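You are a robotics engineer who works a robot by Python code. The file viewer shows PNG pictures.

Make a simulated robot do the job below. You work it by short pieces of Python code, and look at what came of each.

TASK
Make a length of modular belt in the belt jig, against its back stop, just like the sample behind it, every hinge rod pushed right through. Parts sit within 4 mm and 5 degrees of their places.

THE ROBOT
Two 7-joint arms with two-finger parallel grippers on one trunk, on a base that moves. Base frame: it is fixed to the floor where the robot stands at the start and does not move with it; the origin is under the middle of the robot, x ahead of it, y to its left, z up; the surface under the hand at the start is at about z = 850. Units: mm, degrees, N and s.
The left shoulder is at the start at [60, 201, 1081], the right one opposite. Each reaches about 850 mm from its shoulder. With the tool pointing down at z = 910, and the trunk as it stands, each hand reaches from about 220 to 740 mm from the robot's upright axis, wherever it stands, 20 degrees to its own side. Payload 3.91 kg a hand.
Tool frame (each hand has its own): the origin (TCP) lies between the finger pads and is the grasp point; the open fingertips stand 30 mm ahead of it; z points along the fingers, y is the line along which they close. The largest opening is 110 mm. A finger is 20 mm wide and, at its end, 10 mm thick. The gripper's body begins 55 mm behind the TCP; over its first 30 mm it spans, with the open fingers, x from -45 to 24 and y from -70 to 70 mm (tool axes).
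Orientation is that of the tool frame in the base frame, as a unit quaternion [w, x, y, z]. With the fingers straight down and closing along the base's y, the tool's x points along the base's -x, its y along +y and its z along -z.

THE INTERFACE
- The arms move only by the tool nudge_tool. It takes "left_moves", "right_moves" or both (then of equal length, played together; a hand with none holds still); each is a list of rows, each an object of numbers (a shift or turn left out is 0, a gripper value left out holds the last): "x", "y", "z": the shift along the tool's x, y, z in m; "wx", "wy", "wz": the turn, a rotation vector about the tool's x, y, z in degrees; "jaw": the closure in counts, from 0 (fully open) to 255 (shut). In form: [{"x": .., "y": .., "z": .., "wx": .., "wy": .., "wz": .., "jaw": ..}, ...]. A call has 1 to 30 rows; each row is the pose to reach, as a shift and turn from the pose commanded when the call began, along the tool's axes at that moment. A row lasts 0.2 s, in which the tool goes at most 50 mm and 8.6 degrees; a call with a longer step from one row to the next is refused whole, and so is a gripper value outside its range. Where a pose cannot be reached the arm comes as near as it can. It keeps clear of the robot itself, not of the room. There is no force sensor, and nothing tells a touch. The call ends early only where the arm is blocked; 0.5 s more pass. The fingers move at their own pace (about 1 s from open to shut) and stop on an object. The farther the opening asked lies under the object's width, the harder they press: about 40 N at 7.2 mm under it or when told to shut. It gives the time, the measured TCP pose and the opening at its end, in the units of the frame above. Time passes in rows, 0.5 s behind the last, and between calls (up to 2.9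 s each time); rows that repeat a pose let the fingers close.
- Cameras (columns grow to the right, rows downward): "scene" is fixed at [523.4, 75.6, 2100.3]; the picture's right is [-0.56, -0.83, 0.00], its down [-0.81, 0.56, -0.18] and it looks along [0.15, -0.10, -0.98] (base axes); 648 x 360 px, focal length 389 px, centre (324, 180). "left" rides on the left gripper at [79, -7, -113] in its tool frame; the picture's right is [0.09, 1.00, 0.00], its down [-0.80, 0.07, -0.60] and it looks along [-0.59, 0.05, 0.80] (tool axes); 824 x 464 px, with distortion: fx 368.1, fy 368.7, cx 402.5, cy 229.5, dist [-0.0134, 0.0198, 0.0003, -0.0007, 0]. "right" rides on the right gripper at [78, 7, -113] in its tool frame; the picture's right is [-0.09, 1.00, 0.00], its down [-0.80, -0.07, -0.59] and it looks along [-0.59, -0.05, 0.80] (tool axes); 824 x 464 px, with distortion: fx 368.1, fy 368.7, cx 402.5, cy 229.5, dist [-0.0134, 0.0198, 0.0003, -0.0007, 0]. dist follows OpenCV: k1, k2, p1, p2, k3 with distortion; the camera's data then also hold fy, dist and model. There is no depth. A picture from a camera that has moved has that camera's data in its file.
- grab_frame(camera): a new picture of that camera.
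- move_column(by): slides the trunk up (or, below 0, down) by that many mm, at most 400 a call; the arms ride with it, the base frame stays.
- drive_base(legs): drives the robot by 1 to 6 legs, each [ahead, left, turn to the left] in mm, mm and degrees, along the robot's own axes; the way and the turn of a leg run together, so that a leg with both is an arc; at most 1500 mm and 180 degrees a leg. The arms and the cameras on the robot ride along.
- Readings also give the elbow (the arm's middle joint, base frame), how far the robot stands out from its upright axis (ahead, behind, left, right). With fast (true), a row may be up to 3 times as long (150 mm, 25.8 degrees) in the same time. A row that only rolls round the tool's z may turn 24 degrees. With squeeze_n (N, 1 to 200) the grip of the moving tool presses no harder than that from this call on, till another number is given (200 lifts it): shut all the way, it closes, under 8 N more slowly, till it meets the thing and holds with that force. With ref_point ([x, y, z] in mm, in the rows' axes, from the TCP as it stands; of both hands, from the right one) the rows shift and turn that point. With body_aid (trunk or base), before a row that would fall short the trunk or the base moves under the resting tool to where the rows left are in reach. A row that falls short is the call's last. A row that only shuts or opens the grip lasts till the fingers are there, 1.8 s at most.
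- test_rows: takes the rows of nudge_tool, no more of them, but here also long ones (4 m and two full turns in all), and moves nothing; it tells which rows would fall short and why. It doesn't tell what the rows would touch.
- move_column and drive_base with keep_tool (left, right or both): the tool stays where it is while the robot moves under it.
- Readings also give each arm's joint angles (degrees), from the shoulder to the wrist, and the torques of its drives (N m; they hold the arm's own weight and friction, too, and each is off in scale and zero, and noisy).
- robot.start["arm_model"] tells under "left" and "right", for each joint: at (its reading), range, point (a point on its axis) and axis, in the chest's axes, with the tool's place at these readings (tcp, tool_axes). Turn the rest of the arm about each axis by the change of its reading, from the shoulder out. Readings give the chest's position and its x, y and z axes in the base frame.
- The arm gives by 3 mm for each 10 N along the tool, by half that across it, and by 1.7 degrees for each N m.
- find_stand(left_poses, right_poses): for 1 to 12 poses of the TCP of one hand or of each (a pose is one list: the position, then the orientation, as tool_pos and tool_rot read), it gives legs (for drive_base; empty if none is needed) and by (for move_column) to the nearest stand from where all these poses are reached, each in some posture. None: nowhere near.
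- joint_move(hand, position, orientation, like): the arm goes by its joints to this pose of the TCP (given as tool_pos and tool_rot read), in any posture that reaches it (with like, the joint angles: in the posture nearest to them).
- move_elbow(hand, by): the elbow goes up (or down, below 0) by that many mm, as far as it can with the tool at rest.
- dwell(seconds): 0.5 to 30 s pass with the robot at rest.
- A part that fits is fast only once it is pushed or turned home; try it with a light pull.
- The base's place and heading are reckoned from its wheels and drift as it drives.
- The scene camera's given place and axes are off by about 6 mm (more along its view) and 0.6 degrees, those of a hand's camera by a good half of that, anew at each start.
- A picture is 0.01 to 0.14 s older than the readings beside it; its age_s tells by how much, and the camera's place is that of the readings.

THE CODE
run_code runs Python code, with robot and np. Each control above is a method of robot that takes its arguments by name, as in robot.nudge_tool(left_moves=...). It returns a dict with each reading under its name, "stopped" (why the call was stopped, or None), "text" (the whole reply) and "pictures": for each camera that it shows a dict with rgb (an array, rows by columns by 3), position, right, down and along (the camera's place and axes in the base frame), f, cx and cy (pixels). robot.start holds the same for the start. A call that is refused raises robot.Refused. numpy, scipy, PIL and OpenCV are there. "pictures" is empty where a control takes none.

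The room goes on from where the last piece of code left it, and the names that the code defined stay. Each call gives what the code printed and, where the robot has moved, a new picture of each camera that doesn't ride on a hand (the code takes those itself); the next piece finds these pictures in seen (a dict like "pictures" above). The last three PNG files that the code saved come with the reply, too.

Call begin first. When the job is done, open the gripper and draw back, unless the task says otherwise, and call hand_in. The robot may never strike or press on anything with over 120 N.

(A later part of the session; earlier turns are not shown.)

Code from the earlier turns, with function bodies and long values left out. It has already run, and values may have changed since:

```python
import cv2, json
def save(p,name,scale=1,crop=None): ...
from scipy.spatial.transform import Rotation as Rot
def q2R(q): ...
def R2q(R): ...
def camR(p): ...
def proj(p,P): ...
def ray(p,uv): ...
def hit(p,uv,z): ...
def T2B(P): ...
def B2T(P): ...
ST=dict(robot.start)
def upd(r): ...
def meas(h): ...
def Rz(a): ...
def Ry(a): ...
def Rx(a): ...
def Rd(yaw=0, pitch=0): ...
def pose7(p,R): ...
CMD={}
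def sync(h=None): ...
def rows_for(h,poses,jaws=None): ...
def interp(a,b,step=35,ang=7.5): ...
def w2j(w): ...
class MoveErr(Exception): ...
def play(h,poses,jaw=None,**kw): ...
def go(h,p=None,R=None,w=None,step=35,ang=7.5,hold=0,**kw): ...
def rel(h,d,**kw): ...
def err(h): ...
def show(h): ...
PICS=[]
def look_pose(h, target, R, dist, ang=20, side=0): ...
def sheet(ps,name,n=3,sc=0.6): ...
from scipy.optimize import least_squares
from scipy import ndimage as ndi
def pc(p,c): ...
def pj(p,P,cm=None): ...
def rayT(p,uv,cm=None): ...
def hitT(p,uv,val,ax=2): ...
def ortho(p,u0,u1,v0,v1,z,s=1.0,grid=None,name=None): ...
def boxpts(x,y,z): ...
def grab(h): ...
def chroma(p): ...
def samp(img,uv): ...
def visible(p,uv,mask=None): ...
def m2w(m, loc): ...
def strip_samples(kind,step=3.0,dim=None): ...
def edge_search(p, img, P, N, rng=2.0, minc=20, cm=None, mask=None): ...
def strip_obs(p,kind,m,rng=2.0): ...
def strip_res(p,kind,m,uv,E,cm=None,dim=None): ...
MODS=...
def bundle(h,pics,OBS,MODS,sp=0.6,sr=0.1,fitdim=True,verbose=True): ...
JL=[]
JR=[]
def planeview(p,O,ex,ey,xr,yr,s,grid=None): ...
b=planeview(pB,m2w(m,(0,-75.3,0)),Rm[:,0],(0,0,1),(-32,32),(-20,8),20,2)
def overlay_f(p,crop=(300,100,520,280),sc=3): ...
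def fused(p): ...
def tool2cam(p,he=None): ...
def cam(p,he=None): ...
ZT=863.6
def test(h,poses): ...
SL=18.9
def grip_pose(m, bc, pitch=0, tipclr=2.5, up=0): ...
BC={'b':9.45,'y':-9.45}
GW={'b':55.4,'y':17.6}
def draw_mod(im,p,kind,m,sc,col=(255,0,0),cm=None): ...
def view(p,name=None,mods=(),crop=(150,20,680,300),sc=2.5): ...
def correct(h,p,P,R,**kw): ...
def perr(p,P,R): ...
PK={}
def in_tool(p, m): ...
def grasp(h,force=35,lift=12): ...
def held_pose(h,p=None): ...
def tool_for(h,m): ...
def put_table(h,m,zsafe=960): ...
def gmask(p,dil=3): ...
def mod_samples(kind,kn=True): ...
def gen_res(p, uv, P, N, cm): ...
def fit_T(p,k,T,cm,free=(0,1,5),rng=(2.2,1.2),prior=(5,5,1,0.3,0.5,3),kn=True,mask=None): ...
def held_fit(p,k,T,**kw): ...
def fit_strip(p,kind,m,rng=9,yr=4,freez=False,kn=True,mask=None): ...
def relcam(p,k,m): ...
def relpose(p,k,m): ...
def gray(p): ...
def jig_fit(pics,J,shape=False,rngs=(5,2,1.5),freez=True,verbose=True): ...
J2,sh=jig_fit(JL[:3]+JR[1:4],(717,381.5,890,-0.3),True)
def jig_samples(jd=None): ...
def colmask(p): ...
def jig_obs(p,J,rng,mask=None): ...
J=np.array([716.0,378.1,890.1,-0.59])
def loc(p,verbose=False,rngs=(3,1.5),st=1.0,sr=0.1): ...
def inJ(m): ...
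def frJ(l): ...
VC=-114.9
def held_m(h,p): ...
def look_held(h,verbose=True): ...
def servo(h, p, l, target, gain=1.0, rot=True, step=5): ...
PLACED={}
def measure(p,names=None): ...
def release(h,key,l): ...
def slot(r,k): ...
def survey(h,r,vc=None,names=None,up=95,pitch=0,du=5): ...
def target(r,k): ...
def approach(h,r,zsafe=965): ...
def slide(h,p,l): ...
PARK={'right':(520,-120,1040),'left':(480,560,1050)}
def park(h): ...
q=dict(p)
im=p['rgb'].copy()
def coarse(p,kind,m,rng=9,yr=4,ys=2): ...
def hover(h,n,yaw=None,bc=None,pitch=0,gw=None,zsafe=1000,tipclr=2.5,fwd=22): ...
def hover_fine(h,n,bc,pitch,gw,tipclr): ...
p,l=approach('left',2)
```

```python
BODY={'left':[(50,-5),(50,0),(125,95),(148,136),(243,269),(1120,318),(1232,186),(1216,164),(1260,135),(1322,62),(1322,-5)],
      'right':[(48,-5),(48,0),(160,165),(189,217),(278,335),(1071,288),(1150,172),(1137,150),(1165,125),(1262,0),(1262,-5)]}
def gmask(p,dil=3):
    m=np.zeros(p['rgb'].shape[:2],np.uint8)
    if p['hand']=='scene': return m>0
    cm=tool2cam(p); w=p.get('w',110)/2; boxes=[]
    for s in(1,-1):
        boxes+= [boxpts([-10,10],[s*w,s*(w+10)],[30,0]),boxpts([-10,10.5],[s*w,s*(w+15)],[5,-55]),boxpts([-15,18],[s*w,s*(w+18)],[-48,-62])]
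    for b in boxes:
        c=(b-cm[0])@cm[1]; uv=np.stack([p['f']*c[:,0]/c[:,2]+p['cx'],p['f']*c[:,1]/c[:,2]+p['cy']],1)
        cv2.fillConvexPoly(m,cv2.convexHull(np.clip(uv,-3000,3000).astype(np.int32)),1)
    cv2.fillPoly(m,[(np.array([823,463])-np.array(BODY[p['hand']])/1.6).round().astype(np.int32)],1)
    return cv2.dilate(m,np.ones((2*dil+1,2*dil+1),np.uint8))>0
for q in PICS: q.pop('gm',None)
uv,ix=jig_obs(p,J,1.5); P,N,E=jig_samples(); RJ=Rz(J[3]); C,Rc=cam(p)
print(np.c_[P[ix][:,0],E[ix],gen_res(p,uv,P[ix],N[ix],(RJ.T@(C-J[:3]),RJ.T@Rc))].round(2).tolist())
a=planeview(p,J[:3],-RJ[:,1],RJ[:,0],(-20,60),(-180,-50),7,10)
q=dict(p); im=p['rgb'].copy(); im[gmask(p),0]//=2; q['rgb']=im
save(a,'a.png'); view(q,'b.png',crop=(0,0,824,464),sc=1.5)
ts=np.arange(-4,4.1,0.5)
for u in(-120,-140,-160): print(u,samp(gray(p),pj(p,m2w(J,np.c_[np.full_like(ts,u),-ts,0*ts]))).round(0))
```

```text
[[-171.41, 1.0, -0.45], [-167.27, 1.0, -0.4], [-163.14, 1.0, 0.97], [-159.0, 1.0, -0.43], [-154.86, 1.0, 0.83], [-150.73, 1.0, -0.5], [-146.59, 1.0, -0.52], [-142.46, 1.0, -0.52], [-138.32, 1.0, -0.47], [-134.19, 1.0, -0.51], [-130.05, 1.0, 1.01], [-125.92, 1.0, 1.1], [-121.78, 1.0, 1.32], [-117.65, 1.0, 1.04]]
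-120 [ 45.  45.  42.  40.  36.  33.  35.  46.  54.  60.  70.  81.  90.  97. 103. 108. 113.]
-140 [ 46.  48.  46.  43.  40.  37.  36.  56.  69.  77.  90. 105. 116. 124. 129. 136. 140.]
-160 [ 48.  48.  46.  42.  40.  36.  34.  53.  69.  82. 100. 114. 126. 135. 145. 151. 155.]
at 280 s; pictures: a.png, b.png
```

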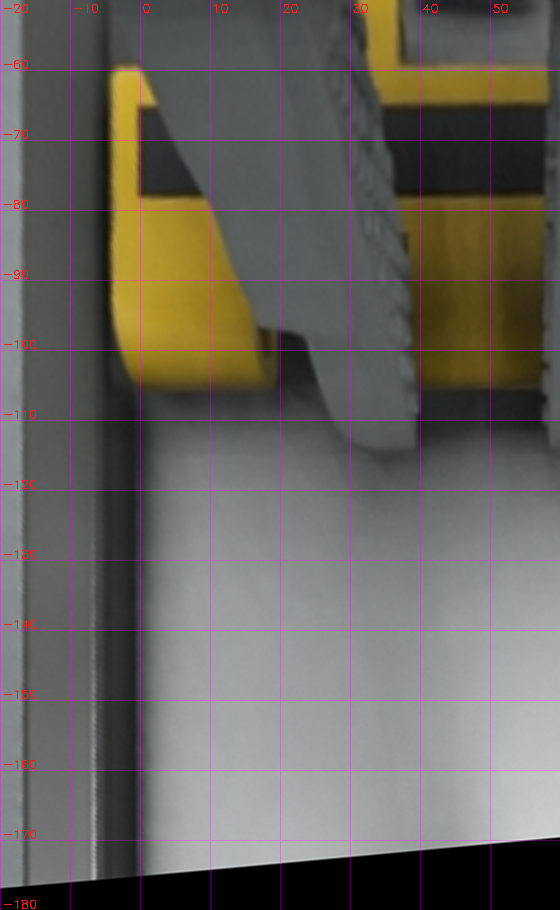

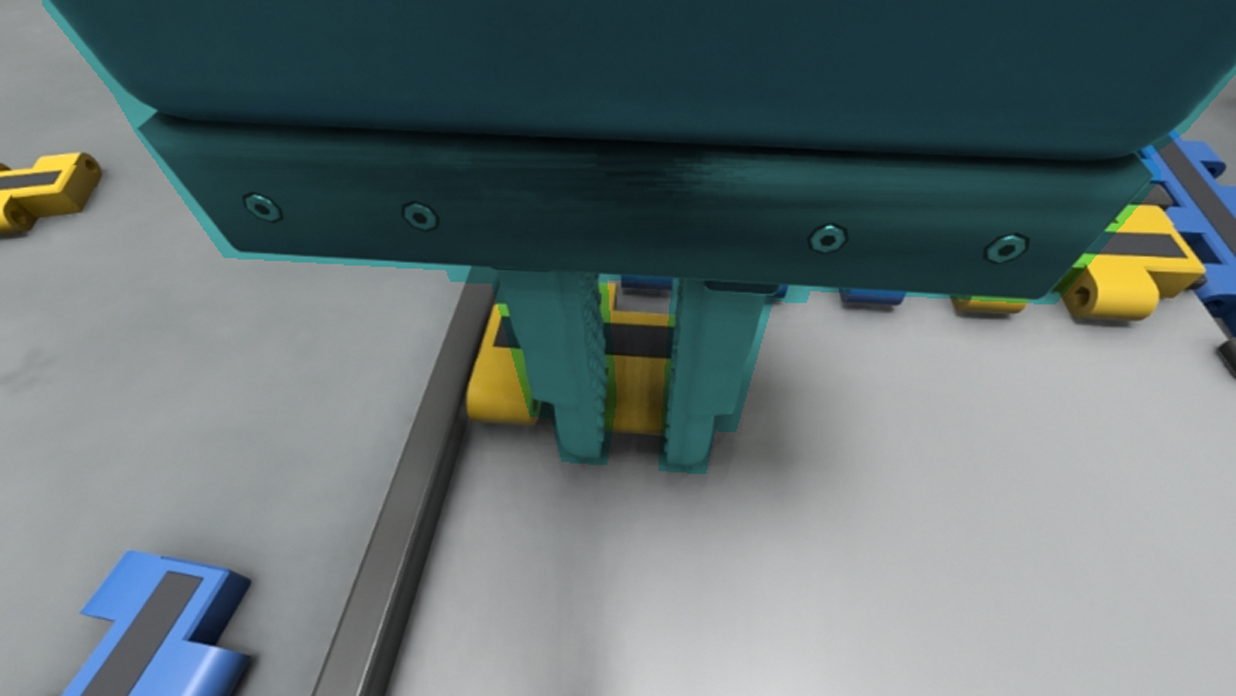

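```python
def lg(p):
    if 'lg' not in p: p['lg']=60*np.log(gray(p)+8)
    return p['lg']
def px_search(p,img,P,Tn,N,cm,rng,minc,mask):
    a=pj(p,P,cm); t=pj(p,P+Tn*0.3,cm)-a; t/=np.linalg.norm(t,axis=1,keepdims=True)+1e-9
    n=np.c_[-t[:,1],t[:,0]]; sgn=np.sign(((pj(p,P+N*0.3,cm)-a)*n).sum(1)); n*=sgn[:,None]
    ts=np.arange(-rng-2,rng+2.01,0.25); uv=a[:,None]+n[:,None]*ts[None,:,None]
    ok=visible(p,uv,mask).all(1); pr=samp(img,uv); g=ndi.gaussian_filter1d(pr,3,axis=1,order=1,mode='nearest')
    k=g[:,8:-8].argmax(1)+8; ok&=(k>8)&(k<len(ts)-9); i=np.arange(len(P))
    A,B,C=g[i,k-1],g[i,k],g[i,k+1]; dk=np.clip(0.5*(A-C)/(A-2*B+C-1e-9),-1,1)
    ok&=pr[i,k+7]-pr[i,k-7]>minc
    return a+n*(ts[k]+dk*0.25)[:,None],n,ok
JS=dict(o0=0.,o1=0.,W=229.9,b0=-26.7,re=236.2,fe=321.,fv=10.5,fh=11.)
def jig_feats(js=None):
    d=JS if js is None else js; F=[]
    for v in np.linspace(-222,-6,30): F.append((d['o0'],v,0, 0,1,0, -1,0,0, 0))
    for u in np.linspace(-312,-6,50): F.append((u,d['o1'],0, 1,0,0, 0,-1,0, 1)); F.append((u,d['fv'],d['fh'], 1,0,0, 0,1,0, 6))
    for i in range(7):
        uc=d['b0']-i*38.0
        for e in(-3,-1,1,3): F.append((uc+e,-d['W'],0, 1,0,0, 0,1,0, 2))
        for e in(2.2,3,3.8): F.append((uc-6.6,-d['W']-e,0, 0,1,0, -1,0,0, 3))
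        for e in(14,19,24): F.append((uc-e,-d['re'],0, 1,0,0, 0,1,0, 4))
    for u in np.linspace(-314,-284,6): F.append((u,-d['re'],0, 1,0,0, 0,1,0, 4))
    for v in np.linspace(-228,-8,24): F.append((-d['fe'],v,0, 0,1,0, 1,0,0, 5))
    return np.array(F,float)
def mod_feats(k,l,rim=False,Cj=None):
    P,N,E=strip_samples(k,5.0); Tn=np.c_[-N[:,1],N[:,0],N[:,2]]; F=np.c_[P,Tn,N,10+E[:,0]]
    if rim:
        n=8 if k=='b' else 4; G=[]
        for i in range(0,n,2):
            b0=n*SL/2-i*SL-0.65
            for b,s in((b0,1),(b0-17.6,-1)):
                if (Cj[1]-(l[1]+b))*s<1:
                    for a in np.radians([0,20,40,60]): G.append((-19-6.7*np.cos(a),b,-6.7+6.7*np.sin(a), np.sin(a),0,np.cos(a), 0,-s,0, 12))
        if G: F=np.vstack([F,G])
    R=Rz(l[3]); F[:,:3]=F[:,:3]@R.T+l[:3]; F[:,3:6]=F[:,3:6]@R.T; F[:,6:9]=F[:,6:9]@R.T
    return F
SG={0:2.0,1:2.5,2:1.0,3:1.0,4:2.0,5:2.5,6:1.2,10:0.9,11:0.7,12:0.9}
def camJ(p):
    C,Rc=cam(p); RJ=Rz(J[3]); return RJ.T@(C-J[:3]),RJ.T@Rc
def held_mask(p):
    m=np.zeros(p['rgb'].shape[:2],np.uint8); K=p.get('held')
    if K:
        k,T=K; cm=tool2cam(p); n=8 if k=='b' else 4; L=n*SL/2
        bs=[boxpts([-11.5,11.5],[-L,L],[0,-13.4])]
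        for i in range(0,n,2):
            b=boxpts([-11,-25],[L-i*SL,L-(i+1)*SL],[0,-13.4]); bs+=[b,b*[-1,-1,1]]
        for b in bs: cv2.fillConvexPoly(m,cv2.convexHull(pc(p,(b@T[1].T+T[0]-cm[0])@cm[1]).round().astype(np.int32)),1)
    return m>0
def all_obs(p,rng,mods=True):
    cm=camJ(p); F=jig_feats(); mk=colmask(p)
    uv,n,ok=px_search(p,lg(p),F[:,:3],F[:,3:6],F[:,6:9],cm,rng,12,mk)
    ok&=(((cm[0]-F[:,:3])*F[:,6:9]).sum(1)>12)|(F[:,9]>=4)
    out=[(F[ok],uv[ok],n[ok],np.nonzero(ok)[0])]
    if mods and PLACED:
        last=[key for key in PLACED if not any(q[0]==key[0]+1 and abs(PLACED[q][1]-PLACED[key][1])<(60 if 'y' in q[1]+key[1] else 200) for q in PLACED)]
        F=np.vstack([mod_feats(key[1],l,key in last,cm[0]) for key,l in PLACED.items()])
        uv,n,ok=px_search(p,chroma(p),F[:,:3],F[:,3:6],F[:,6:9],cm,rng,20,p['gm']|held_mask(p))
        out.append((F[ok],uv[ok],n[ok],-np.ones(ok.sum(),int)))
    return [np.concatenate([o[i] for o in out]) for i in range(4)]
def loc(p,verbose=False,rngs=(6,3),st=0.9,sr=0.1,mods=True):
    p.pop('tl',None); t0,R0_=fused(p); c,Rc=tool2cam(p); x=np.zeros(6); RJ=Rz(J[3])
    def TT(x): return t0+x[:3],Rot.from_rotvec(np.radians(x[3:])).as_matrix()@R0_
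    for rng in rngs:
        F,uv,n,ix=all_obs(p,rng,mods)
        if len(F)<6: print('loc: too few'); return None
        sg=np.array([SG[int(e)] for e in F[:,9]])
        def f(x):
            t,R=TT(x); return np.r_[((pj(p,F[:,:3],(RJ.T@(t+R@c-J[:3]),RJ.T@R@Rc))-uv)*n).sum(1)/sg,x[:2]/st,x[2]/0.6,x[3:]/sr]
        s=least_squares(f,x,loss='soft_l1'); x=s.x; p['tl']=TT(x)
    res=s.fun[:len(F)]*sg; p['loc']=x; p['obs']=(F,uv,n,ix)
    if verbose: print(' loc',x.round(2),' '.join('%d:%d/%.1f'%(e,(F[:,9]==e).sum(),np.median(res[F[:,9]==e])) for e in sorted(set(F[:,9]))))
    return x
# shape of these features from all jig views (each view with its own small offset)
def shape_fit(groups):
    keys=['o0','o1','W','b0','re','fv','fh']; data=[]
    global J
    Jsave=J.copy()
    for Jg,pics in groups:
        J=np.array(Jg)
        for p in pics:
            loc(p,mods=False,rngs=(7,5)); data.append((p,camJ(p),p['obs'],p['loc'].copy()))
    J=Jsave
    def f(x):
        js=dict(JS); js.update(zip(keys,x[:7])); F=jig_feats(js); fx=x[7:].reshape(-1,3); out=[]
        for i,(p,cm,(Fo,uv,n,ix),x0) in enumerate(data):
            out.append(((pj(p,F[ix,:3],(cm[0]+fx[i],cm[1]))-uv)*n).sum(1)/0.7); out.append((fx[i]+x0[:3])/0.6)
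        return np.concatenate(out+[[(x[2]-229.9)/0.1,(x[3]+26.7)/0.1]])
    s=least_squares(f,np.r_[[JS[k] for k in keys],np.zeros(3*len(data))],loss='soft_l1'); JS.update(zip(keys,map(float,s.x[:7]))); print({k:round(v,2) for k,v in JS.items()},np.sqrt(np.mean(s.fun**2)))
cur=p; recent=[q for q in PICS if 'loc' in q and q not in ()][-1:] if False else None
news=[q for q in PICS if 'loc' in q]
for it in range(3): shape_fit([(J2,JL[:3]+JR[1:4]),(J,news)])
for q in news[-8:]:
    if q['hand']=='left': q['held']=('y',PK['left']['T'])
    loc(q,True)
    if q['hand']=='left': print(inJ(held_m('left',q)[0]).round(2))
```

```text
{'o0': 0.27, 'o1': 0.06, 'W': 230.12, 'b0': -26.6, 're': 236.73, 'fe': 321.0, 'fv': 11.78, 'fh': 8.98} 0.510220813483785
{'o0': 0.28, 'o1': 0.05, 'W': 230.13, 'b0': -26.6, 're': 236.75, 'fe': 321.0, 'fv': 11.79, 'fh': 8.94} 0.5115030169466419
{'o0': 0.28, 'o1': 0.05, 'W': 230.14, 'b0': -26.6, 're': 236.76, 'fe': 321.0, 'fv': 11.79, 'fh': 8.94} 0.5114998218320401
 loc [-0.75  0.84 -0.7   0.03  0.04 -0.  ] 2:8/-0.5 3:6/-0.6 4:6/0.2 10:58/-0.2 11:12/-0.4 12:16/-0.1
 loc [-0.25 -0.35 -0.13 -0.01  0.02 -0.03] 0:10/-0.3 1:3/0.2 2:4/-0.2 3:3/-0.2 4:3/-0.8 6:10/-0.1 10:82/-0.1 11:24/-0.1 12:24/-0.2
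 loc [-0.08 -0.25  0.51 -0.03  0.05  0.04] 1:12/0.1 2:4/-2.3 3:3/0.2 6:15/0.1 10:7/-0.2 11:6/-0.4 12:14/-0.0
[-81.34 -39.61  29.59  -0.05]
 loc [-0.1   0.14 -0.68  0.05  0.04  0.05] 1:11/0.2 2:4/-1.1 3:3/0.2 6:12/0.1 10:8/-0.2 11:6/-0.3 12:16/-0.0
[-82.14 -38.44  29.96  -0.04]
 loc [-0.16  0.61 -0.71  0.05  0.02  0.04] 1:8/0.2 6:19/0.1 10:8/-0.2 11:6/-0.2 12:4/-0.3
[-82.78 -39.26  13.5    0.37]
 loc [-0.39  0.54  0.04  0.02  0.02 -0.01] 1:10/0.1 6:19/0.0 10:8/-0.1 11:6/-0.1 12:4/-0.3
[-82.54 -38.76  13.41  -0.1 ]
 loc [-0.22  0.03 -0.03  0.01  0.02  0.03] 1:10/0.2 2:1/-2.7 6:18/0.1 10:6/-0.1 11:6/-0.2 12:4/-0.3
[-81.7  -40.32  13.26  -0.15]
 loc [ 0.07 -0.11 -0.02  0.01  0.01  0.01] 1:9/0.1 6:19/0.0 10:8/-0.2 11:6/-0.1 12:5/-0.2
[-82.08 -39.27  13.81   0.47]
at 280 s; pictures: none, as the robot has not moved
```

```python
def look_held(h,verbose=True):
    K=PK[h]; p=grab(h); g=held_fit(p,K['k'],K['T'],rng=(2.2,1.2))
    if g is None: print('held fit failed')
    else:
        if np.abs(g['x']).max()>0.2: print('SLIP',g['x'].round(2))
        K['T']=g['T']
    p['held']=(K['k'],K['T']); x=loc(p,VERB)
    m,R=held_m(h,p); l=inJ(m)
    if verbose: print('held off target',(l-K.get('tg',0)).round(2),'tilt',np.degrees(R[2,:2]).round(1),'loc',None if x is None else x[:3].round(1))
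    return p,l
VERB=False
def survey(h,r,vc=None,names=None,up=105,pitch=0,du=12):
    l=slot(r,'b'); c=m2w(J,(l[0]+du,VC if vc is None else vc,up+30)); go(h,c,Rd(J[3],pitch),hold=2); p=grab(h); loc(p,True,mods=False); return p,measure(p,names)
p,l=look_held('left'); p,l=slide('left',p,l); view(p,'a.png',crop=(0,0,824,330),sc=1.6)
assert abs(l[0]-PK['left']['tg'][0])<1.5
release('left',(2,'y'),l)
p,ms=survey('left',2); view(p,'b.png',ms,crop=(0,0,824,330),sc=1.6);
```

```text
held off target [-17.75  -0.16   0.41   0.45] tilt [0.1 0. ] loc [ 0.1 -0.1 -0. ]
held off target [-8.93  0.37  0.5   0.44] tilt [0. 0.] loc [ 0.2  0.1 -0. ]
held off target [-0.28  0.2   0.87  0.41] tilt [0. 0.] loc [ 0.2 -0.5 -0.1]
 loc [-0.44  0.04 -0.18  0.    0.01  0.  ] 0:7/0.2 1:3/-0.0 2:4/0.2 3:3/0.0 4:6/-0.4 6:18/-0.0
(1, 'b') off nominal [ 0.17  0.01 -0.01] [6, 6, 0] 91 0.07
(1, 'y') off nominal [-0.06 -0.29  0.28] [6, 6, 0] 56 0.06
(2, 'y') off nominal [-0.95 -0.72  0.41] [6, 6, 0] 56 0.06
at 287 s; pictures: scene, a.png, b.png
```

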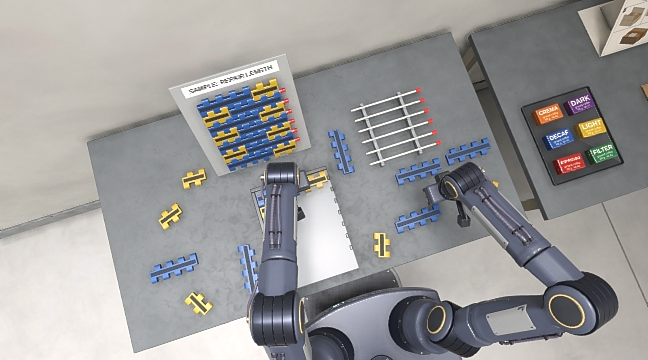

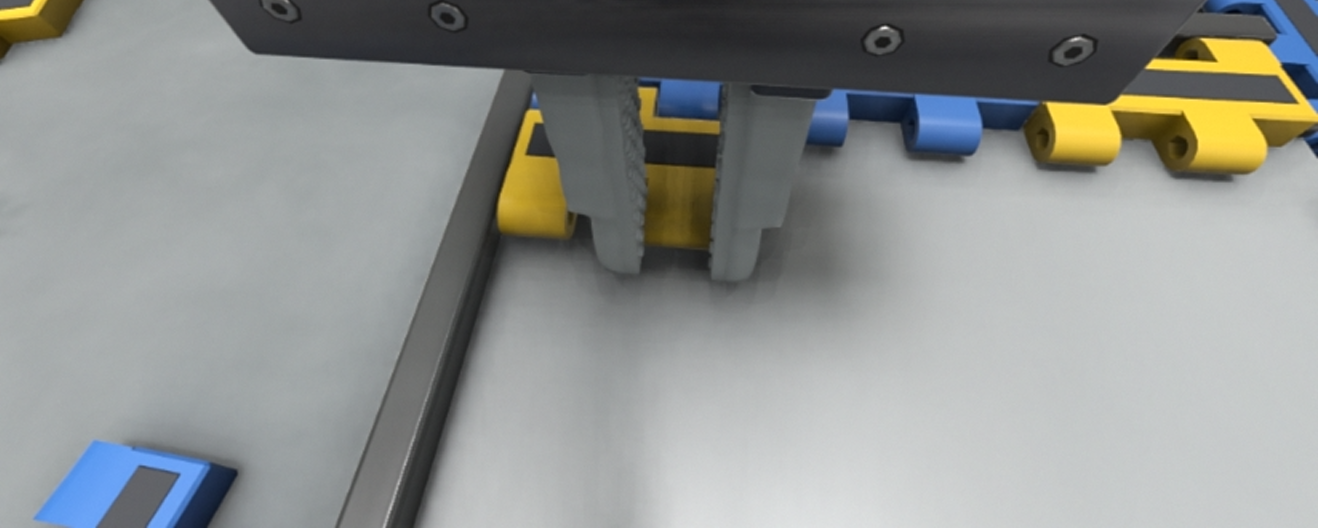

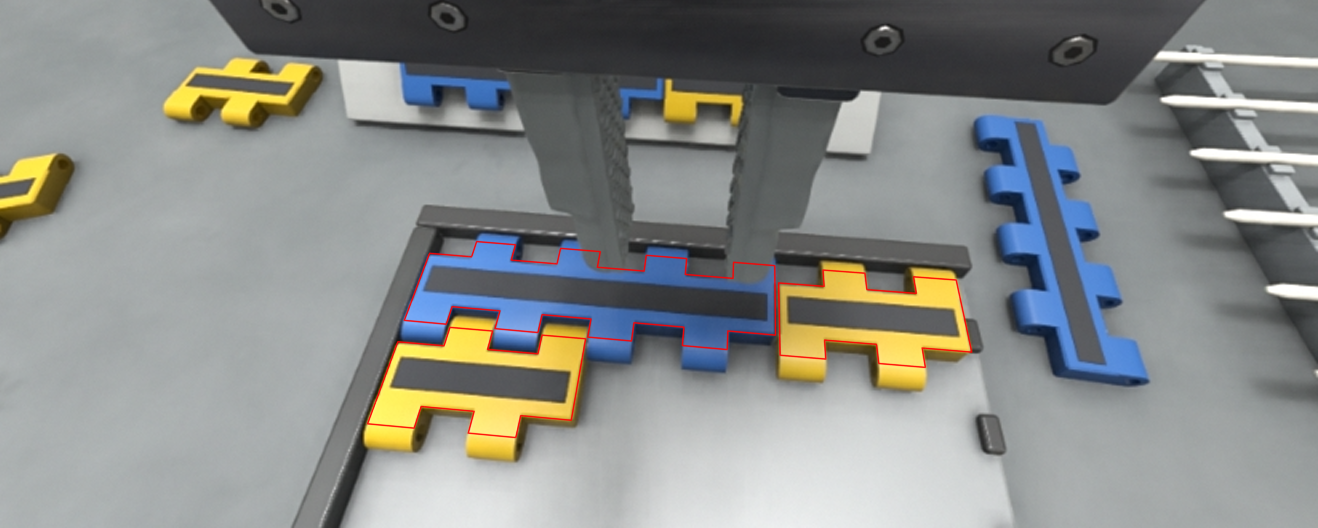

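```python
def target(r,k):
    tg=slot(r,k).copy()
    if r>1:
        offs=[PLACED[(r-1,'b')]-slot(r-1,'b')]+([PLACED[(r-1,'y')]-slot(r-1,'y')] if k=='b' else [])
        tg[1]+=0.7*np.mean([o[1] for o in offs]); tg[0]+=0.8*np.mean([o[0] for o in offs])+0.4
        o=(r,'y' if k=='b' else 'b')
        if o in PLACED:
            dv=PLACED[o][1]-slot(*o)[1]; tg[1]=min(tg[1],slot(r,k)[1]+dv+0.35)
    return tg
def approach(h,r,zsafe=965):
    k=PK[h]['k']; tg=target(r,k); second=((r,'b') in PLACED) or ((r,'y') in PLACED)
    back=27 if second else 19; PK[h].update(r=r,tg=tg,back=back)
    pre=tg+[-back,0,17,0]; P,R=tool_for(h,frJ(pre))
    go(h,np.r_[CMD[h][0][:2],max(zsafe,CMD[h][0][2])],step=20); go(h,np.r_[P[:2],zsafe],R,step=30,ang=6); go(h,P,step=12,hold=2)
    p,l=look_held(h)
    if abs(l[1]-pre[1])>1.2 or abs(l[3])>0.6: p,l=servo(h,p,l,pre)
    pre=tg+[-back,0,0.8,0]; p,l=servo(h,p,l,np.r_[pre[:3],l[3] if abs(l[3])<0.3 else 0],rot=abs(l[3])>=0.3)
    for it in range(3):
        if abs(l[1]-tg[1])<0.5 and abs(l[3])<0.45 and abs(l[2]-pre[2])<1.0: break
        p,l=servo(h,p,l,np.r_[l[0]+0.7,pre[1:]],gain=0.65,rot=abs(l[3])>=0.45)
    return p,l
park('left')
MODS['b7']=('b',np.array([762,74,ZT,86.7]))
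hover('right','b7'); grasp('right')
p,l=approach('right',2); view(p,'a.png',crop=(0,0,824,330),sc=1.6);
```

```text
b7 hover [761.09  73.79 863.6   86.65] [0, 5, 18] 0.1 err [ 0.    0.34 -1.3 ] [-0.24  0.33  0.05]
b7 hover [760.9   72.69 863.6   86.58] [0, 4, 18] 0.11 err [-0.59 -0.    0.21] [0.33 0.06 0.01]
down: module [760.85  73.4  863.6   86.58] err [0.46 0.46 0.73] [0.28 0.06 0.02]
closed w 55.1 module [760.68  73.92 863.6   86.45] in tool [-24.17  -9.36  19.29]
lifted w 55.1 slip [-0.    0.    0.    0.    0.    0.01] 0.1 [0, 6, 17]
held off target [-24.34  -0.55  15.18   0.29] tilt [-0.2 -0.2] loc [-0.1 -0.4  0.8]
held off target [-27.17  -0.15   1.25   0.27] tilt [-0.2 -0.2] loc [ 0.2 -0.2  0.5]
at 308 s; pictures: scene, a.png
```

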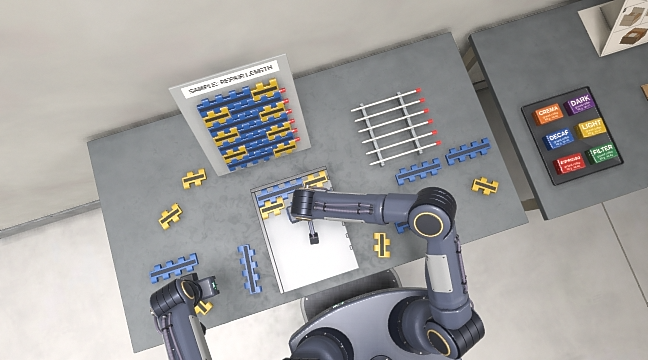

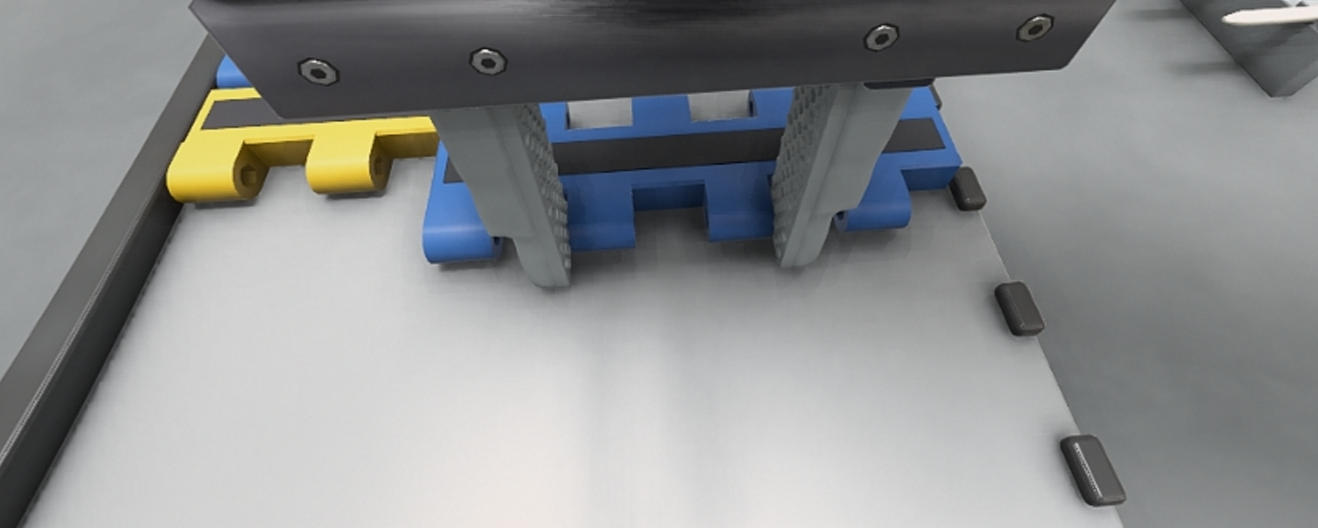

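```python
p,l=slide('right',p,l); view(p,'a.png',crop=(0,0,824,330),sc=1.6)
assert abs(l[0]-PK['right']['tg'][0])<1.5
release('right',(2,'b'),l)
p,ms=survey('right',2,du=25); view(p,'b.png',ms,crop=(0,0,824,330),sc=1.6);
```

```text
held off target [-19.29  -0.08   1.19  -0.24] tilt [-0.3 -0.3] loc [0.4 0.2 0.2]
held off target [-9.96  0.37  0.5  -0.26] tilt [-0.2 -0.3] loc [ 0.1 -0.1 -0.2]
held off target [-0.1  -1.01  0.8  -0.21] tilt [-0.2 -0.3] loc [-0.3  0.2 -0.5]
 loc [-0.62  0.18  0.25  0.01  0.02  0.  ] 0:8/0.2 2:2/-0.1 4:3/-0.4 6:13/0.1
(1, 'b') off nominal [0.44 0.1  0.02] [6, 6, 0] 106 0.1
(1, 'y') off nominal [ 0.48 -0.07  0.09] [6, 6, 0] 56 0.09
(2, 'y') off nominal [-0.57 -0.17  0.5 ] [6, 6, 0] 56 0.28
(2, 'b') off nominal [ 0.9  -1.36  0.09] [6, 6, 0] 106 0.09
at 316 s; pictures: scene, a.png, b.png
```

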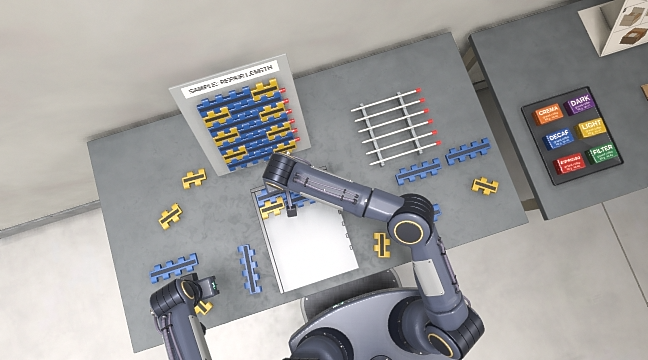

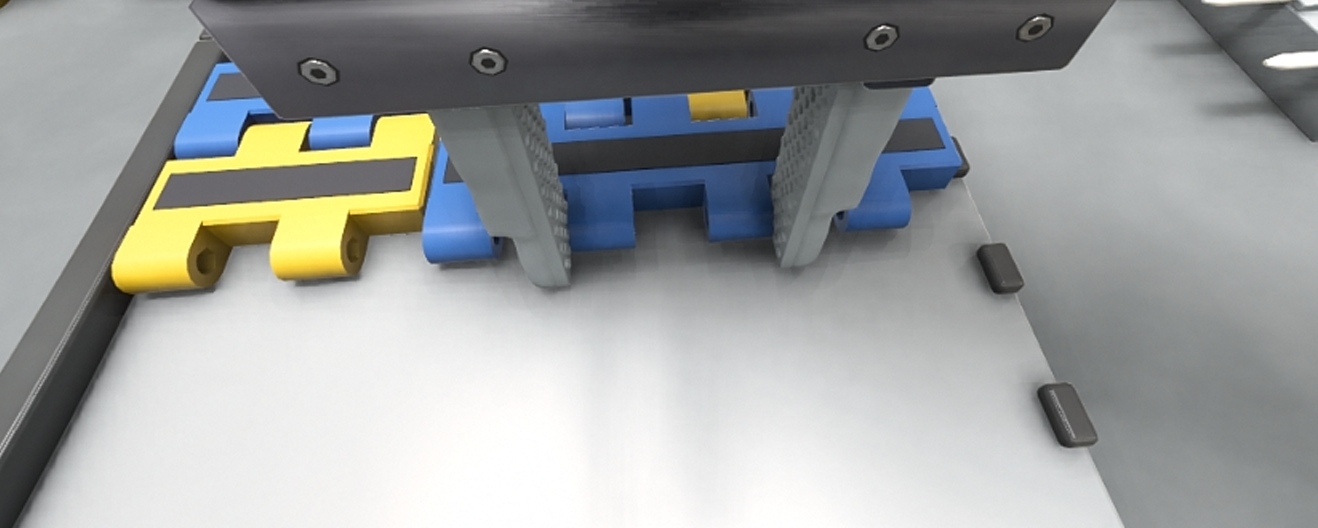

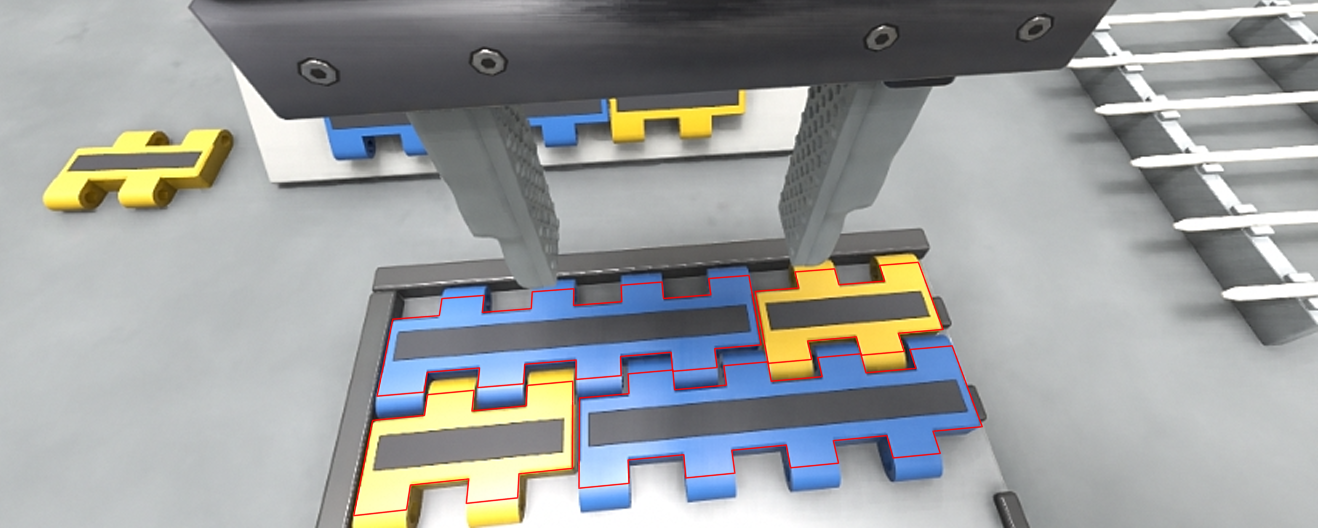

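```python
RV2=[]
go('right',(660,100,1060))
for P,R in [((770,-115,1060),Rd(0,-8)),((640,-115,1010),Rd(0,22)),((720,-115,1000),Rd(0,0))]:
    go('right',P,R,w=100,hold=2); RV2.append(grab('right'))
def redmask(p):
    a=p['rgb'].astype(np.float32); return a[...,0]-np.maximum(a[...,1],a[...,2])
def rod_obs(p,tip,d,s0,s1,cm=None,rng=5,step=4,mask=None,r=3.0,minc=15):
    # d: unit vector from the tip to the head; returns centre pixels, image normals, s, width(mm)
    cm=cam(p) if cm is None else cm; s=np.arange(s0,s1,step); P=tip+s[:,None]*d; Tn=np.tile(d,(len(s),1))
    e=np.cross(Tn,P-cm[0]); e/=np.linalg.norm(e,axis=1,keepdims=True)
    if 'gm' not in p: p['gm']=gmask(p)
    mk=p['gm'] if mask is None else mask
    u1,n1,o1=px_search(p,gray(p),P+e*r,Tn,-e,cm,rng,minc,mk); u2,n2,o2=px_search(p,gray(p),P-e*r,Tn,e,cm,rng,minc,mk)
    wd=np.linalg.norm(u1-u2,axis=1)/np.linalg.norm(pj(p,P+e*0.5,cm)-pj(p,P-e*0.5,cm),axis=1); ok=o1&o2&(np.abs(wd-6)<1.3)
    return ((u1+u2)/2)[ok],n1[ok],s[ok],wd[ok]
def rod_fit(pics,tip,d,s0=12,s1=218,rngs=(7,3),cms=None,prior=(6,6,1.5,1.5),masks=None):
    tip=np.array(tip,float); d=np.array(d,float)/np.linalg.norm(d); e1=np.cross(d,[0,0,1.]); e1/=np.linalg.norm(e1); e2=np.cross(e1,d); x=np.zeros(4); sm=(s0+s1)/2
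    cms=cms or [cam(p) for p in pics]
    def LL(x):
        dd=d+np.radians(x[2])*e1+np.radians(x[3])*e2; dd/=np.linalg.norm(dd); return tip+sm*d+x[0]*e1+x[1]*e2-sm*dd,dd
    for rng in rngs:
        t,dd=LL(x); ob=[rod_obs(p,t,dd,s0,s1,cm,rng) for p,cm in zip(pics,cms)]
        def f(x):
            t,dd=LL(x); return np.concatenate([((pj(p,t+o[2][:,None]*dd,cm)-o[0])*o[1]).sum(1)/0.6 for p,o,cm in zip(pics,ob,cms) if len(o[2])]+[x/np.array(prior)])
        s=least_squares(f,x,loss='soft_l1'); x=s.x
    t,dd=LL(x); return dict(tip=t,d=dd,x=x,n=[len(o[2]) for o in ob],wd=[round(float(np.median(o[3])),2) if len(o[3]) else None for o in ob],rms=float(0.6*np.sqrt(np.mean(s.fun**2))))
def along(p,tip,d,s,img,cm=None):
    return samp(img,pj(p,tip+np.asarray(s)[:,None]*d,cm))
def head_s(p,tip,d,s0=205,s1=255,cm=None):
    s=np.arange(s0,s1,0.1); pr=along(p,tip,d,s,redmask(p),cm); k=np.nonzero(pr>pr.max()/2)[0]; return s[k[0]],s[k[-1]],pr.max()
RODS={}
for i in range(6):
    f=rod_fit(RV2,(686+38*i,3,883),(0,-1,0)); RODS[i]=f
    print(i,f['tip'].round(2),np.degrees(f['d'][[0,2]]).round(2),f['n'],f['wd'],round(f['rms'],2),[np.round(head_s(p,f['tip'],f['d']),1).tolist() for p in RV2])
f=RODS[0]; a=planeview(RV2[2],f['tip'],f['d'],(1,0,0),(-12,110),(-14,14),11,2); b=planeview(RV2[2],f['tip'],f['d'],(1,0,0),(130,252),(-14,14),11,2); save(np.vstack([a,b]),'a.png'); sheet(RV2,'b.png',2,0.85)
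```

```text
0 [686.73   2.99 882.7 ] [-0.58  0.04] [0, 48, 52] [None, 5.39, 5.88] 0.1 [[226.3, 242.6, 152.9], [226.0, 242.8, 134.3], [226.0, 242.7, 147.2]]
1 [723.12   2.99 883.17] [-0.56 -0.01] [52, 47, 52] [5.75, 5.2, 5.83] 0.23 [[226.6, 242.9, 151.2], [226.1, 242.9, 131.1], [226.1, 242.7, 144.5]]
2 [762.11   2.99 883.32] [-0.54 -0.06] [52, 41, 38] [5.77, 5.05, 5.7] 0.26 [[227.0, 243.2, 153.6], [207.5, 222.7, 0.9], [226.3, 243.2, 141.7]]
3 [800.06   2.99 883.28] [-0.56 -0.01] [46, 38, 39] [5.76, 5.01, 5.51] 0.26 [[227.1, 243.5, 154.3], [226.7, 229.2, 83.9], [207.8, 212.2, 1.2]]
4 [838.16   2.99 883.12] [-0.62  0.06] [44, 38, 46] [5.63, 4.98, 5.3] 0.33 [[205.0, 224.1, 7.6], [227.2, 243.4, 143.0], [226.9, 236.7, 135.2]]
Traceback (most recent call last):
  File "code47", line 35, in <module>
    print(i,f['tip'].round(2),np.degrees(f['d'][[0,2]]).round(2),f['n'],f['wd'],round(f['rms'],2),[np.round(head_s(p,f['tip'],f['d']),1).tolist() for p in RV2])
                                                                                                            ~~~~~~^^^^^^^^^^^^^^^^^^^
  File "code47", line 31, in head_s
    s=np.arange(s0,s1,0.1); pr=along(p,tip,d,s,redmask(p),cm); k=np.nonzero(pr>pr.max()/2)[0]; return s[k[0]],s[k[-1]],pr.max()
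                                                                                                        ~^^^
IndexError: index 0 is out of bounds for axis 0 with size 0
at 324 s; pictures: scene
```

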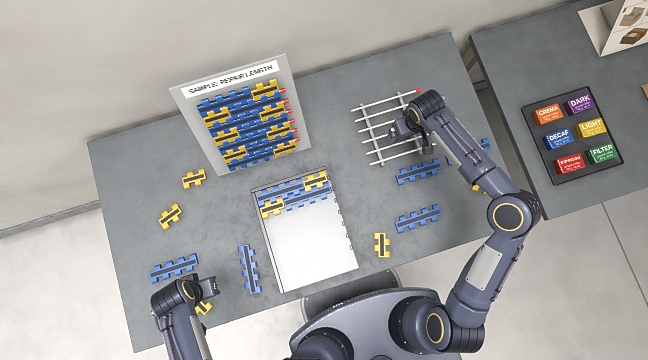

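```python
print(RODS[5]['tip'].round(2),np.degrees(RODS[5]['d']).round(2),RODS[5]['n'])
f=RODS[0]; a=planeview(RV2[2],f['tip'],f['d'],(1,0,0),(-12,110),(-14,14),11,2); b=planeview(RV2[2],f['tip'],f['d'],(1,0,0),(130,252),(-14,14),11,2); save(np.vstack([a,b]),'a.png'); sheet(RV2,'b.png',2,0.85)
def Rrod(roll=0,yaw=90-0.58,pitch=0): # roll>0: fingers lean forward (+u)
    return Rz(yaw-90)@Ry(-roll)@Rd(90,pitch)
for i in range(6):
    for roll in (0,10,20,30):
        R=Rrod(roll); P=RODS[i]['tip']+148*RODS[i]['d']-R@[0,0,22]
        r=robot.test_rows(right_moves=rows_for('right',[(P+[0,0,70],R),(P,R)]))
        if 'every row' in r['text']: print(i,roll); break
```

```text
[874.67   2.99 883.21] [ -0.54 -57.29  -0.07] [45, 16, 0]
0 0
1 0
2 0
3 0
4 10
5 20
at 324 s; pictures: scene, a.png, b.png
```

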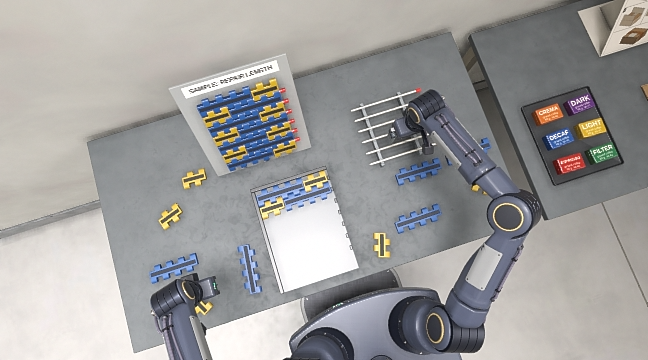

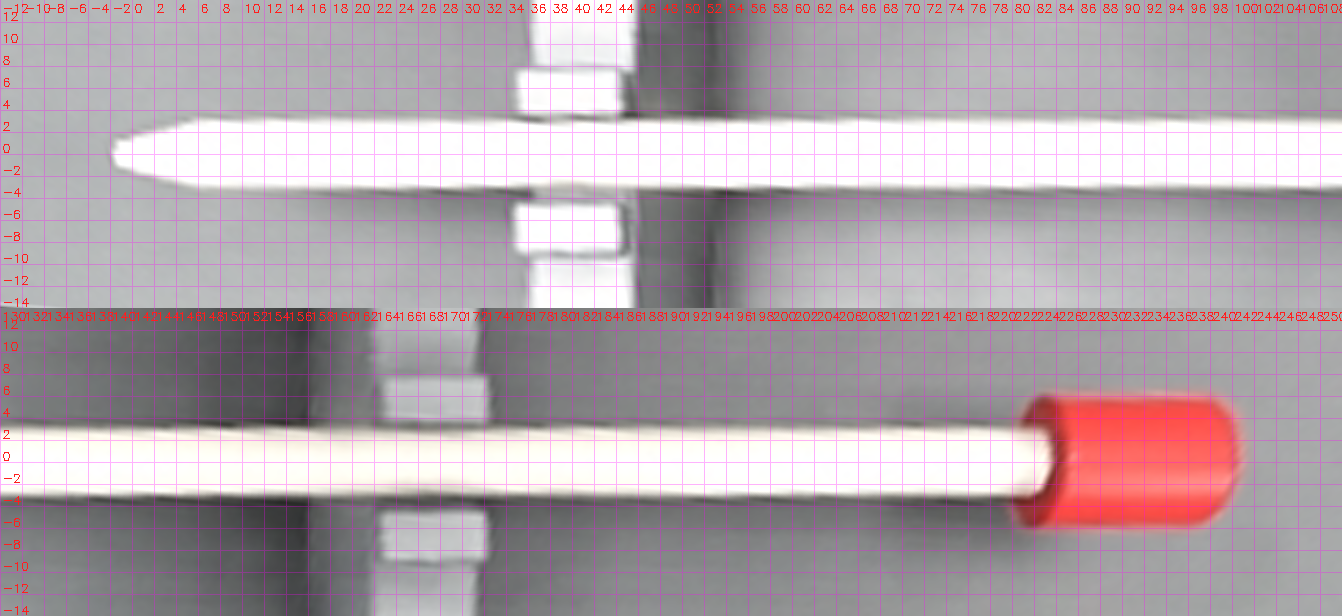

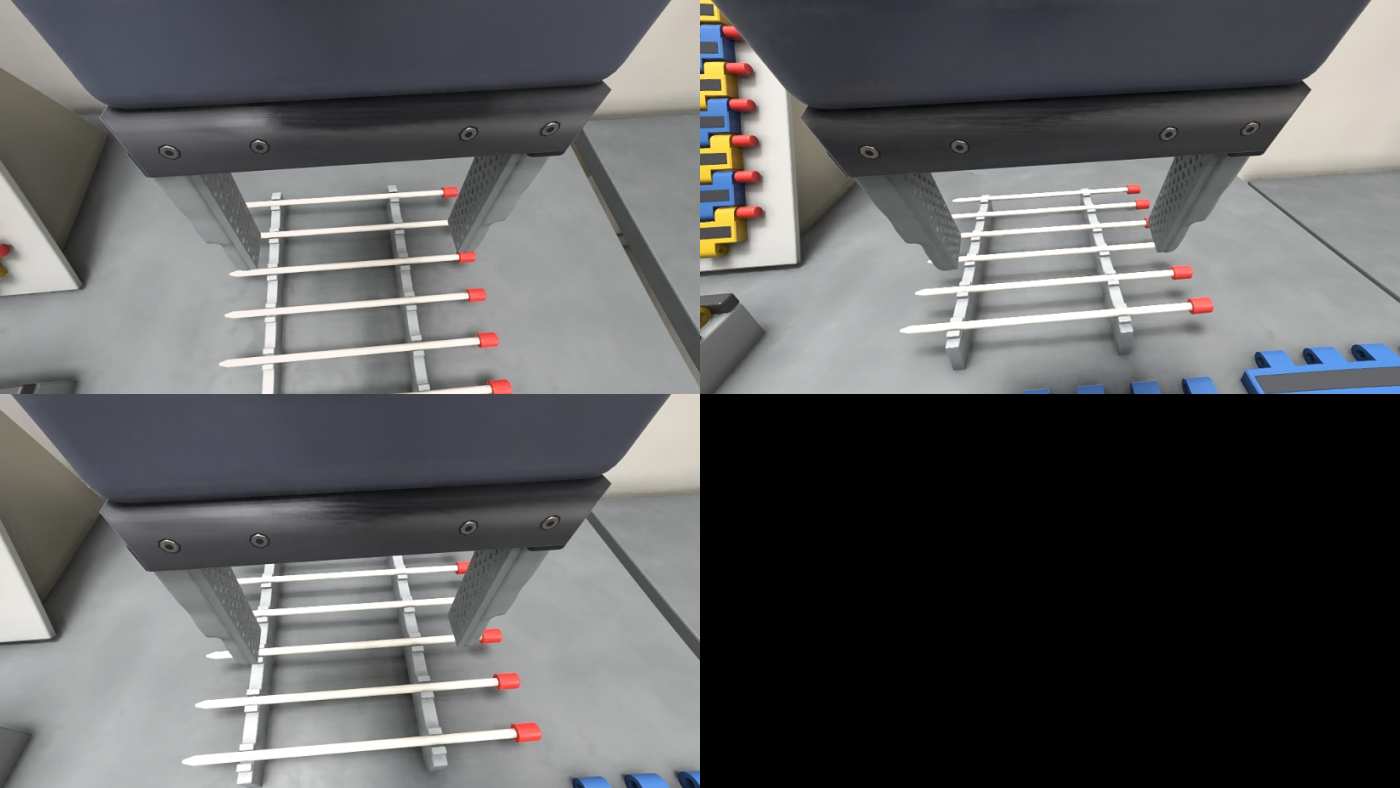

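```python
RD={}
def rod_pick(i,roll=0,sg=147):
    h='right'; f=RODS[i]; d=np.array([np.sin(np.radians(-0.57)),-1,0.]); d/=np.linalg.norm(d)
    mid=f['tip']+115*f['d']; mid[2]=883.1; t0=mid-115*d; R=Rrod(roll); G=t0+sg*d; P=G-R@[0,0,22]
    if CMD[h][0][2]<990: go(h,np.r_[CMD[h][0][:2],1000])
    go(h,np.r_[(P-R[:,2]*70)[:2],max(985,0)],R,w=20)
    go(h,P-R[:,2]*20,step=15,hold=2)
    for it in range(3):
        p=grab(h); g=rod_fit([p],t0,d,100,218,prior=(6,0.05,0.5,0.01)); 
        t0=t0+np.array([((g['tip']+sg*g['d'])-(t0+sg*d))[0],0,0]); P=t0+sg*d-R@[0,0,22]
        e,w=perr(p,P-R[:,2]*20,R); print('rod',i,'u',round(t0[0],2),g['n'],g['wd'],'err',e.round(2),w.round(2))
        if np.abs(e).max()<1.2 and np.abs(w).max()<0.4: break
        correct(h,p,P-R[:,2]*20,R,hold=2); e=e*0
    rel(h,e*0.8+R[:,2]*20,step=6,hold=2); p0=grab(h); print('down',*[x.round(2) for x in perr(p0,P,R)])
    go(h,w=0,hold=3,squeeze_n=40); p1=grab(h); t,Rt=fused(p1); print('w',ST['right_gripper_width'],*[x.round(2) for x in perr(p1,P,R)])
    tip=Rt.T@(t0-1.7*d-t); dd=Rt.T@d
    # the pads centre the rod
    tip[1]=0; dd[1]=0; dd/=np.linalg.norm(dd)
    RD.update(i=i,tip=tip,d=dd,roll=roll,pics=[p0,p1])
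    rel(h,[0,0,15],step=5,hold=1); p2=grab(h); RD['pics'].append(p2)
    cm=tool2cam(p2); g=rod_fit([p2],tip,dd,100,220,cms=[cm]); print('in hand',tip.round(2),np.degrees(dd).round(2),g['x'].round(2),g['n'],g['wd'])
    return p2
p=rod_pick(0); save(np.vstack([view(q,crop=(220,0,600,280),sc=1.6) for q in RD['pics']]),'a.png')
```

```text
rod 0 u 686.2 [29] [5.89] err [-1.95  1.43  0.69] [ 0.21 -0.02 -0.2 ]
rod 0 u 685.69 [28] [5.89] err [-0.18  0.23 -0.26] [-0.29  0.01  0.4 ]
down [-0.01 -0.25  0.25] [-0.28  0.04  0.31]
w 4.3 [ 0.04 -0.46  0.09] [-0.29  0.01  0.3 ]
in hand [-148.12    0.     22.66] [57.3   0.   -0.29] [-0.03  0.01  0.1  -0.  ] [12] [6.0]
at 332 s; pictures: scene, a.png
```

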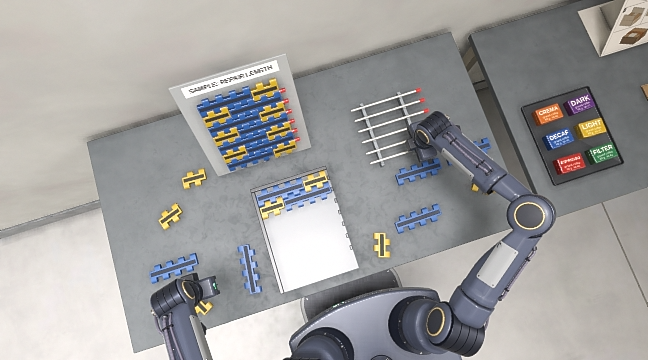

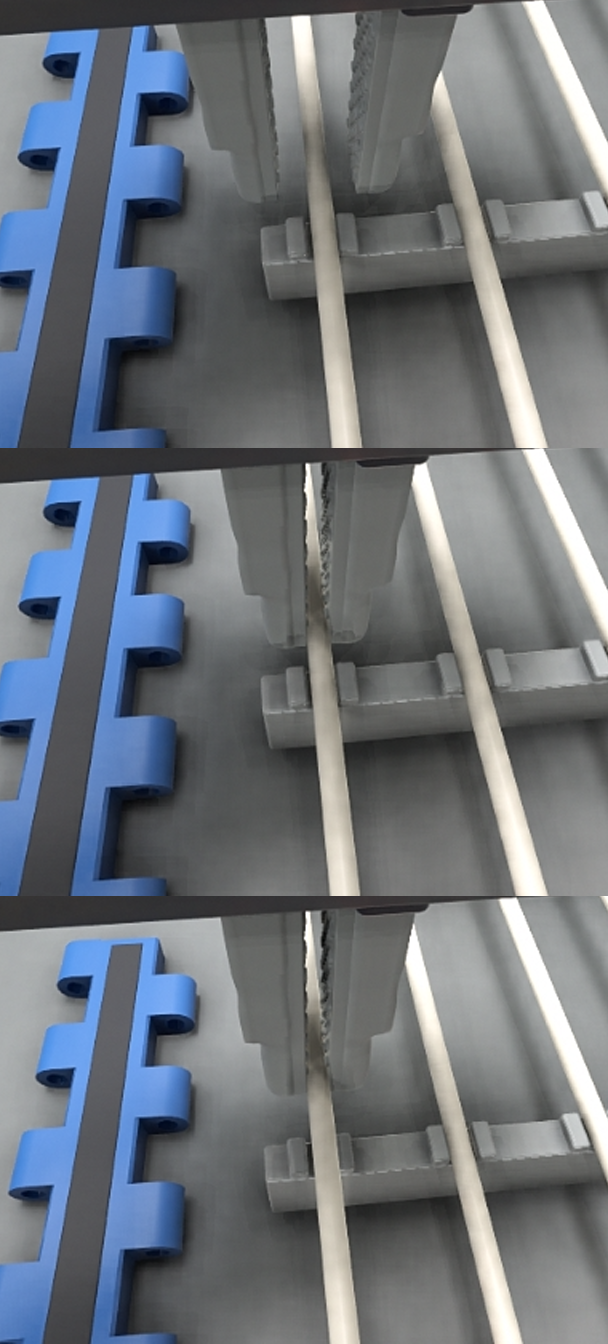

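```python
def hinge(r):
    # u of the bore line between rows r and r+1, from the back row mainly
    def at(key,v,s): l=PLACED[key]; return l[0]+s*19.0-np.radians(l[3])*(v-l[1])
    rb=[k for k in 'by' if slot(r,k)[1]<VC][0]; rf=[k for k in 'by' if slot(r+1,k)[1]<VC][0]
    ub=at((r,rb),-200,-1); uf=at((r+1,rf),-219,1)
    return 0.7*ub+0.3*uf,ub,uf
def rod_tool(tipJ,roll=0):
    R=Rrod(roll,90+J[3]); d=R@RD['d']; want=Rz(J[3])@[0,-1.,0]
    ax=np.cross(d,want); R=Rot.from_rotvec(ax).as_matrix()@R
    return m2w(J,tipJ)-R@RD['tip'],R
def rod_now(p):
    t,R=fused(p); RJ=Rz(J[3]); return RJ.T@(t+R@RD['tip']-J[:3]),RJ.T@R@RD['d']
def rod_pre(r):
    h='right'; uh=hinge(r); print('hinge',np.round(uh,2)); tipJ=np.array([uh[0],-242,6.7]); RD['tg']=tipJ; RD['r']=r
    P,R=rod_tool(tipJ)
    go(h,np.r_[CMD[h][0][:2],945],step=15); go(h,P+[0,-6,22],R,step=20,ang=4); go(h,P+[0,-3,3],step=8,hold=2)
    p=grab(h); correct(h,p,P,R,step=3,hold=2); p=grab(h); t,d=rod_now(p); print('tip by readings',(t-tipJ).round(2),np.degrees(d[[0,2]]).round(2)); RD['pr']=p
rod_pre(1)
uT=m2w(J,RD['tg'])[0]
go('left',(uT-60,300,1020),Rd(0,15),w=110); go('left',(uT-35,190,975),Rd(0,22),hold=2); pB=grab('left'); loc(pB,True)
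go('left',(uT-20,230,1020),Rd(-45,0)); go('left',(uT,175,990),Rd(-90,0),hold=2); pA=grab('left'); loc(pA,True)
view(pA,'a.png',crop=(0,0,824,330),sc=1.6); view(pB,'b.png',crop=(0,0,824,330),sc=1.6);
```

```text
hinge [-44.82 -45.   -44.4 ]
tip by readings [-0.84 -0.4  -0.07] [ 0.25 -0.04]
 loc [ 0.02 -0.1  -0.02 -0.01  0.08 -0.01] 1:1/0.8 2:2/-2.0 3:2/1.3 6:2/-1.7 10:151/-0.1 11:48/-0.0 12:28/-0.1
 loc [ 0.01  0.06 -0.29  0.02  0.   -0.  ] 0:4/-0.2 2:16/0.2 4:12/-0.7 10:59/-0.1 11:24/-0.1 12:6/-0.3
at 344 s; pictures: scene, a.png, b.png
```

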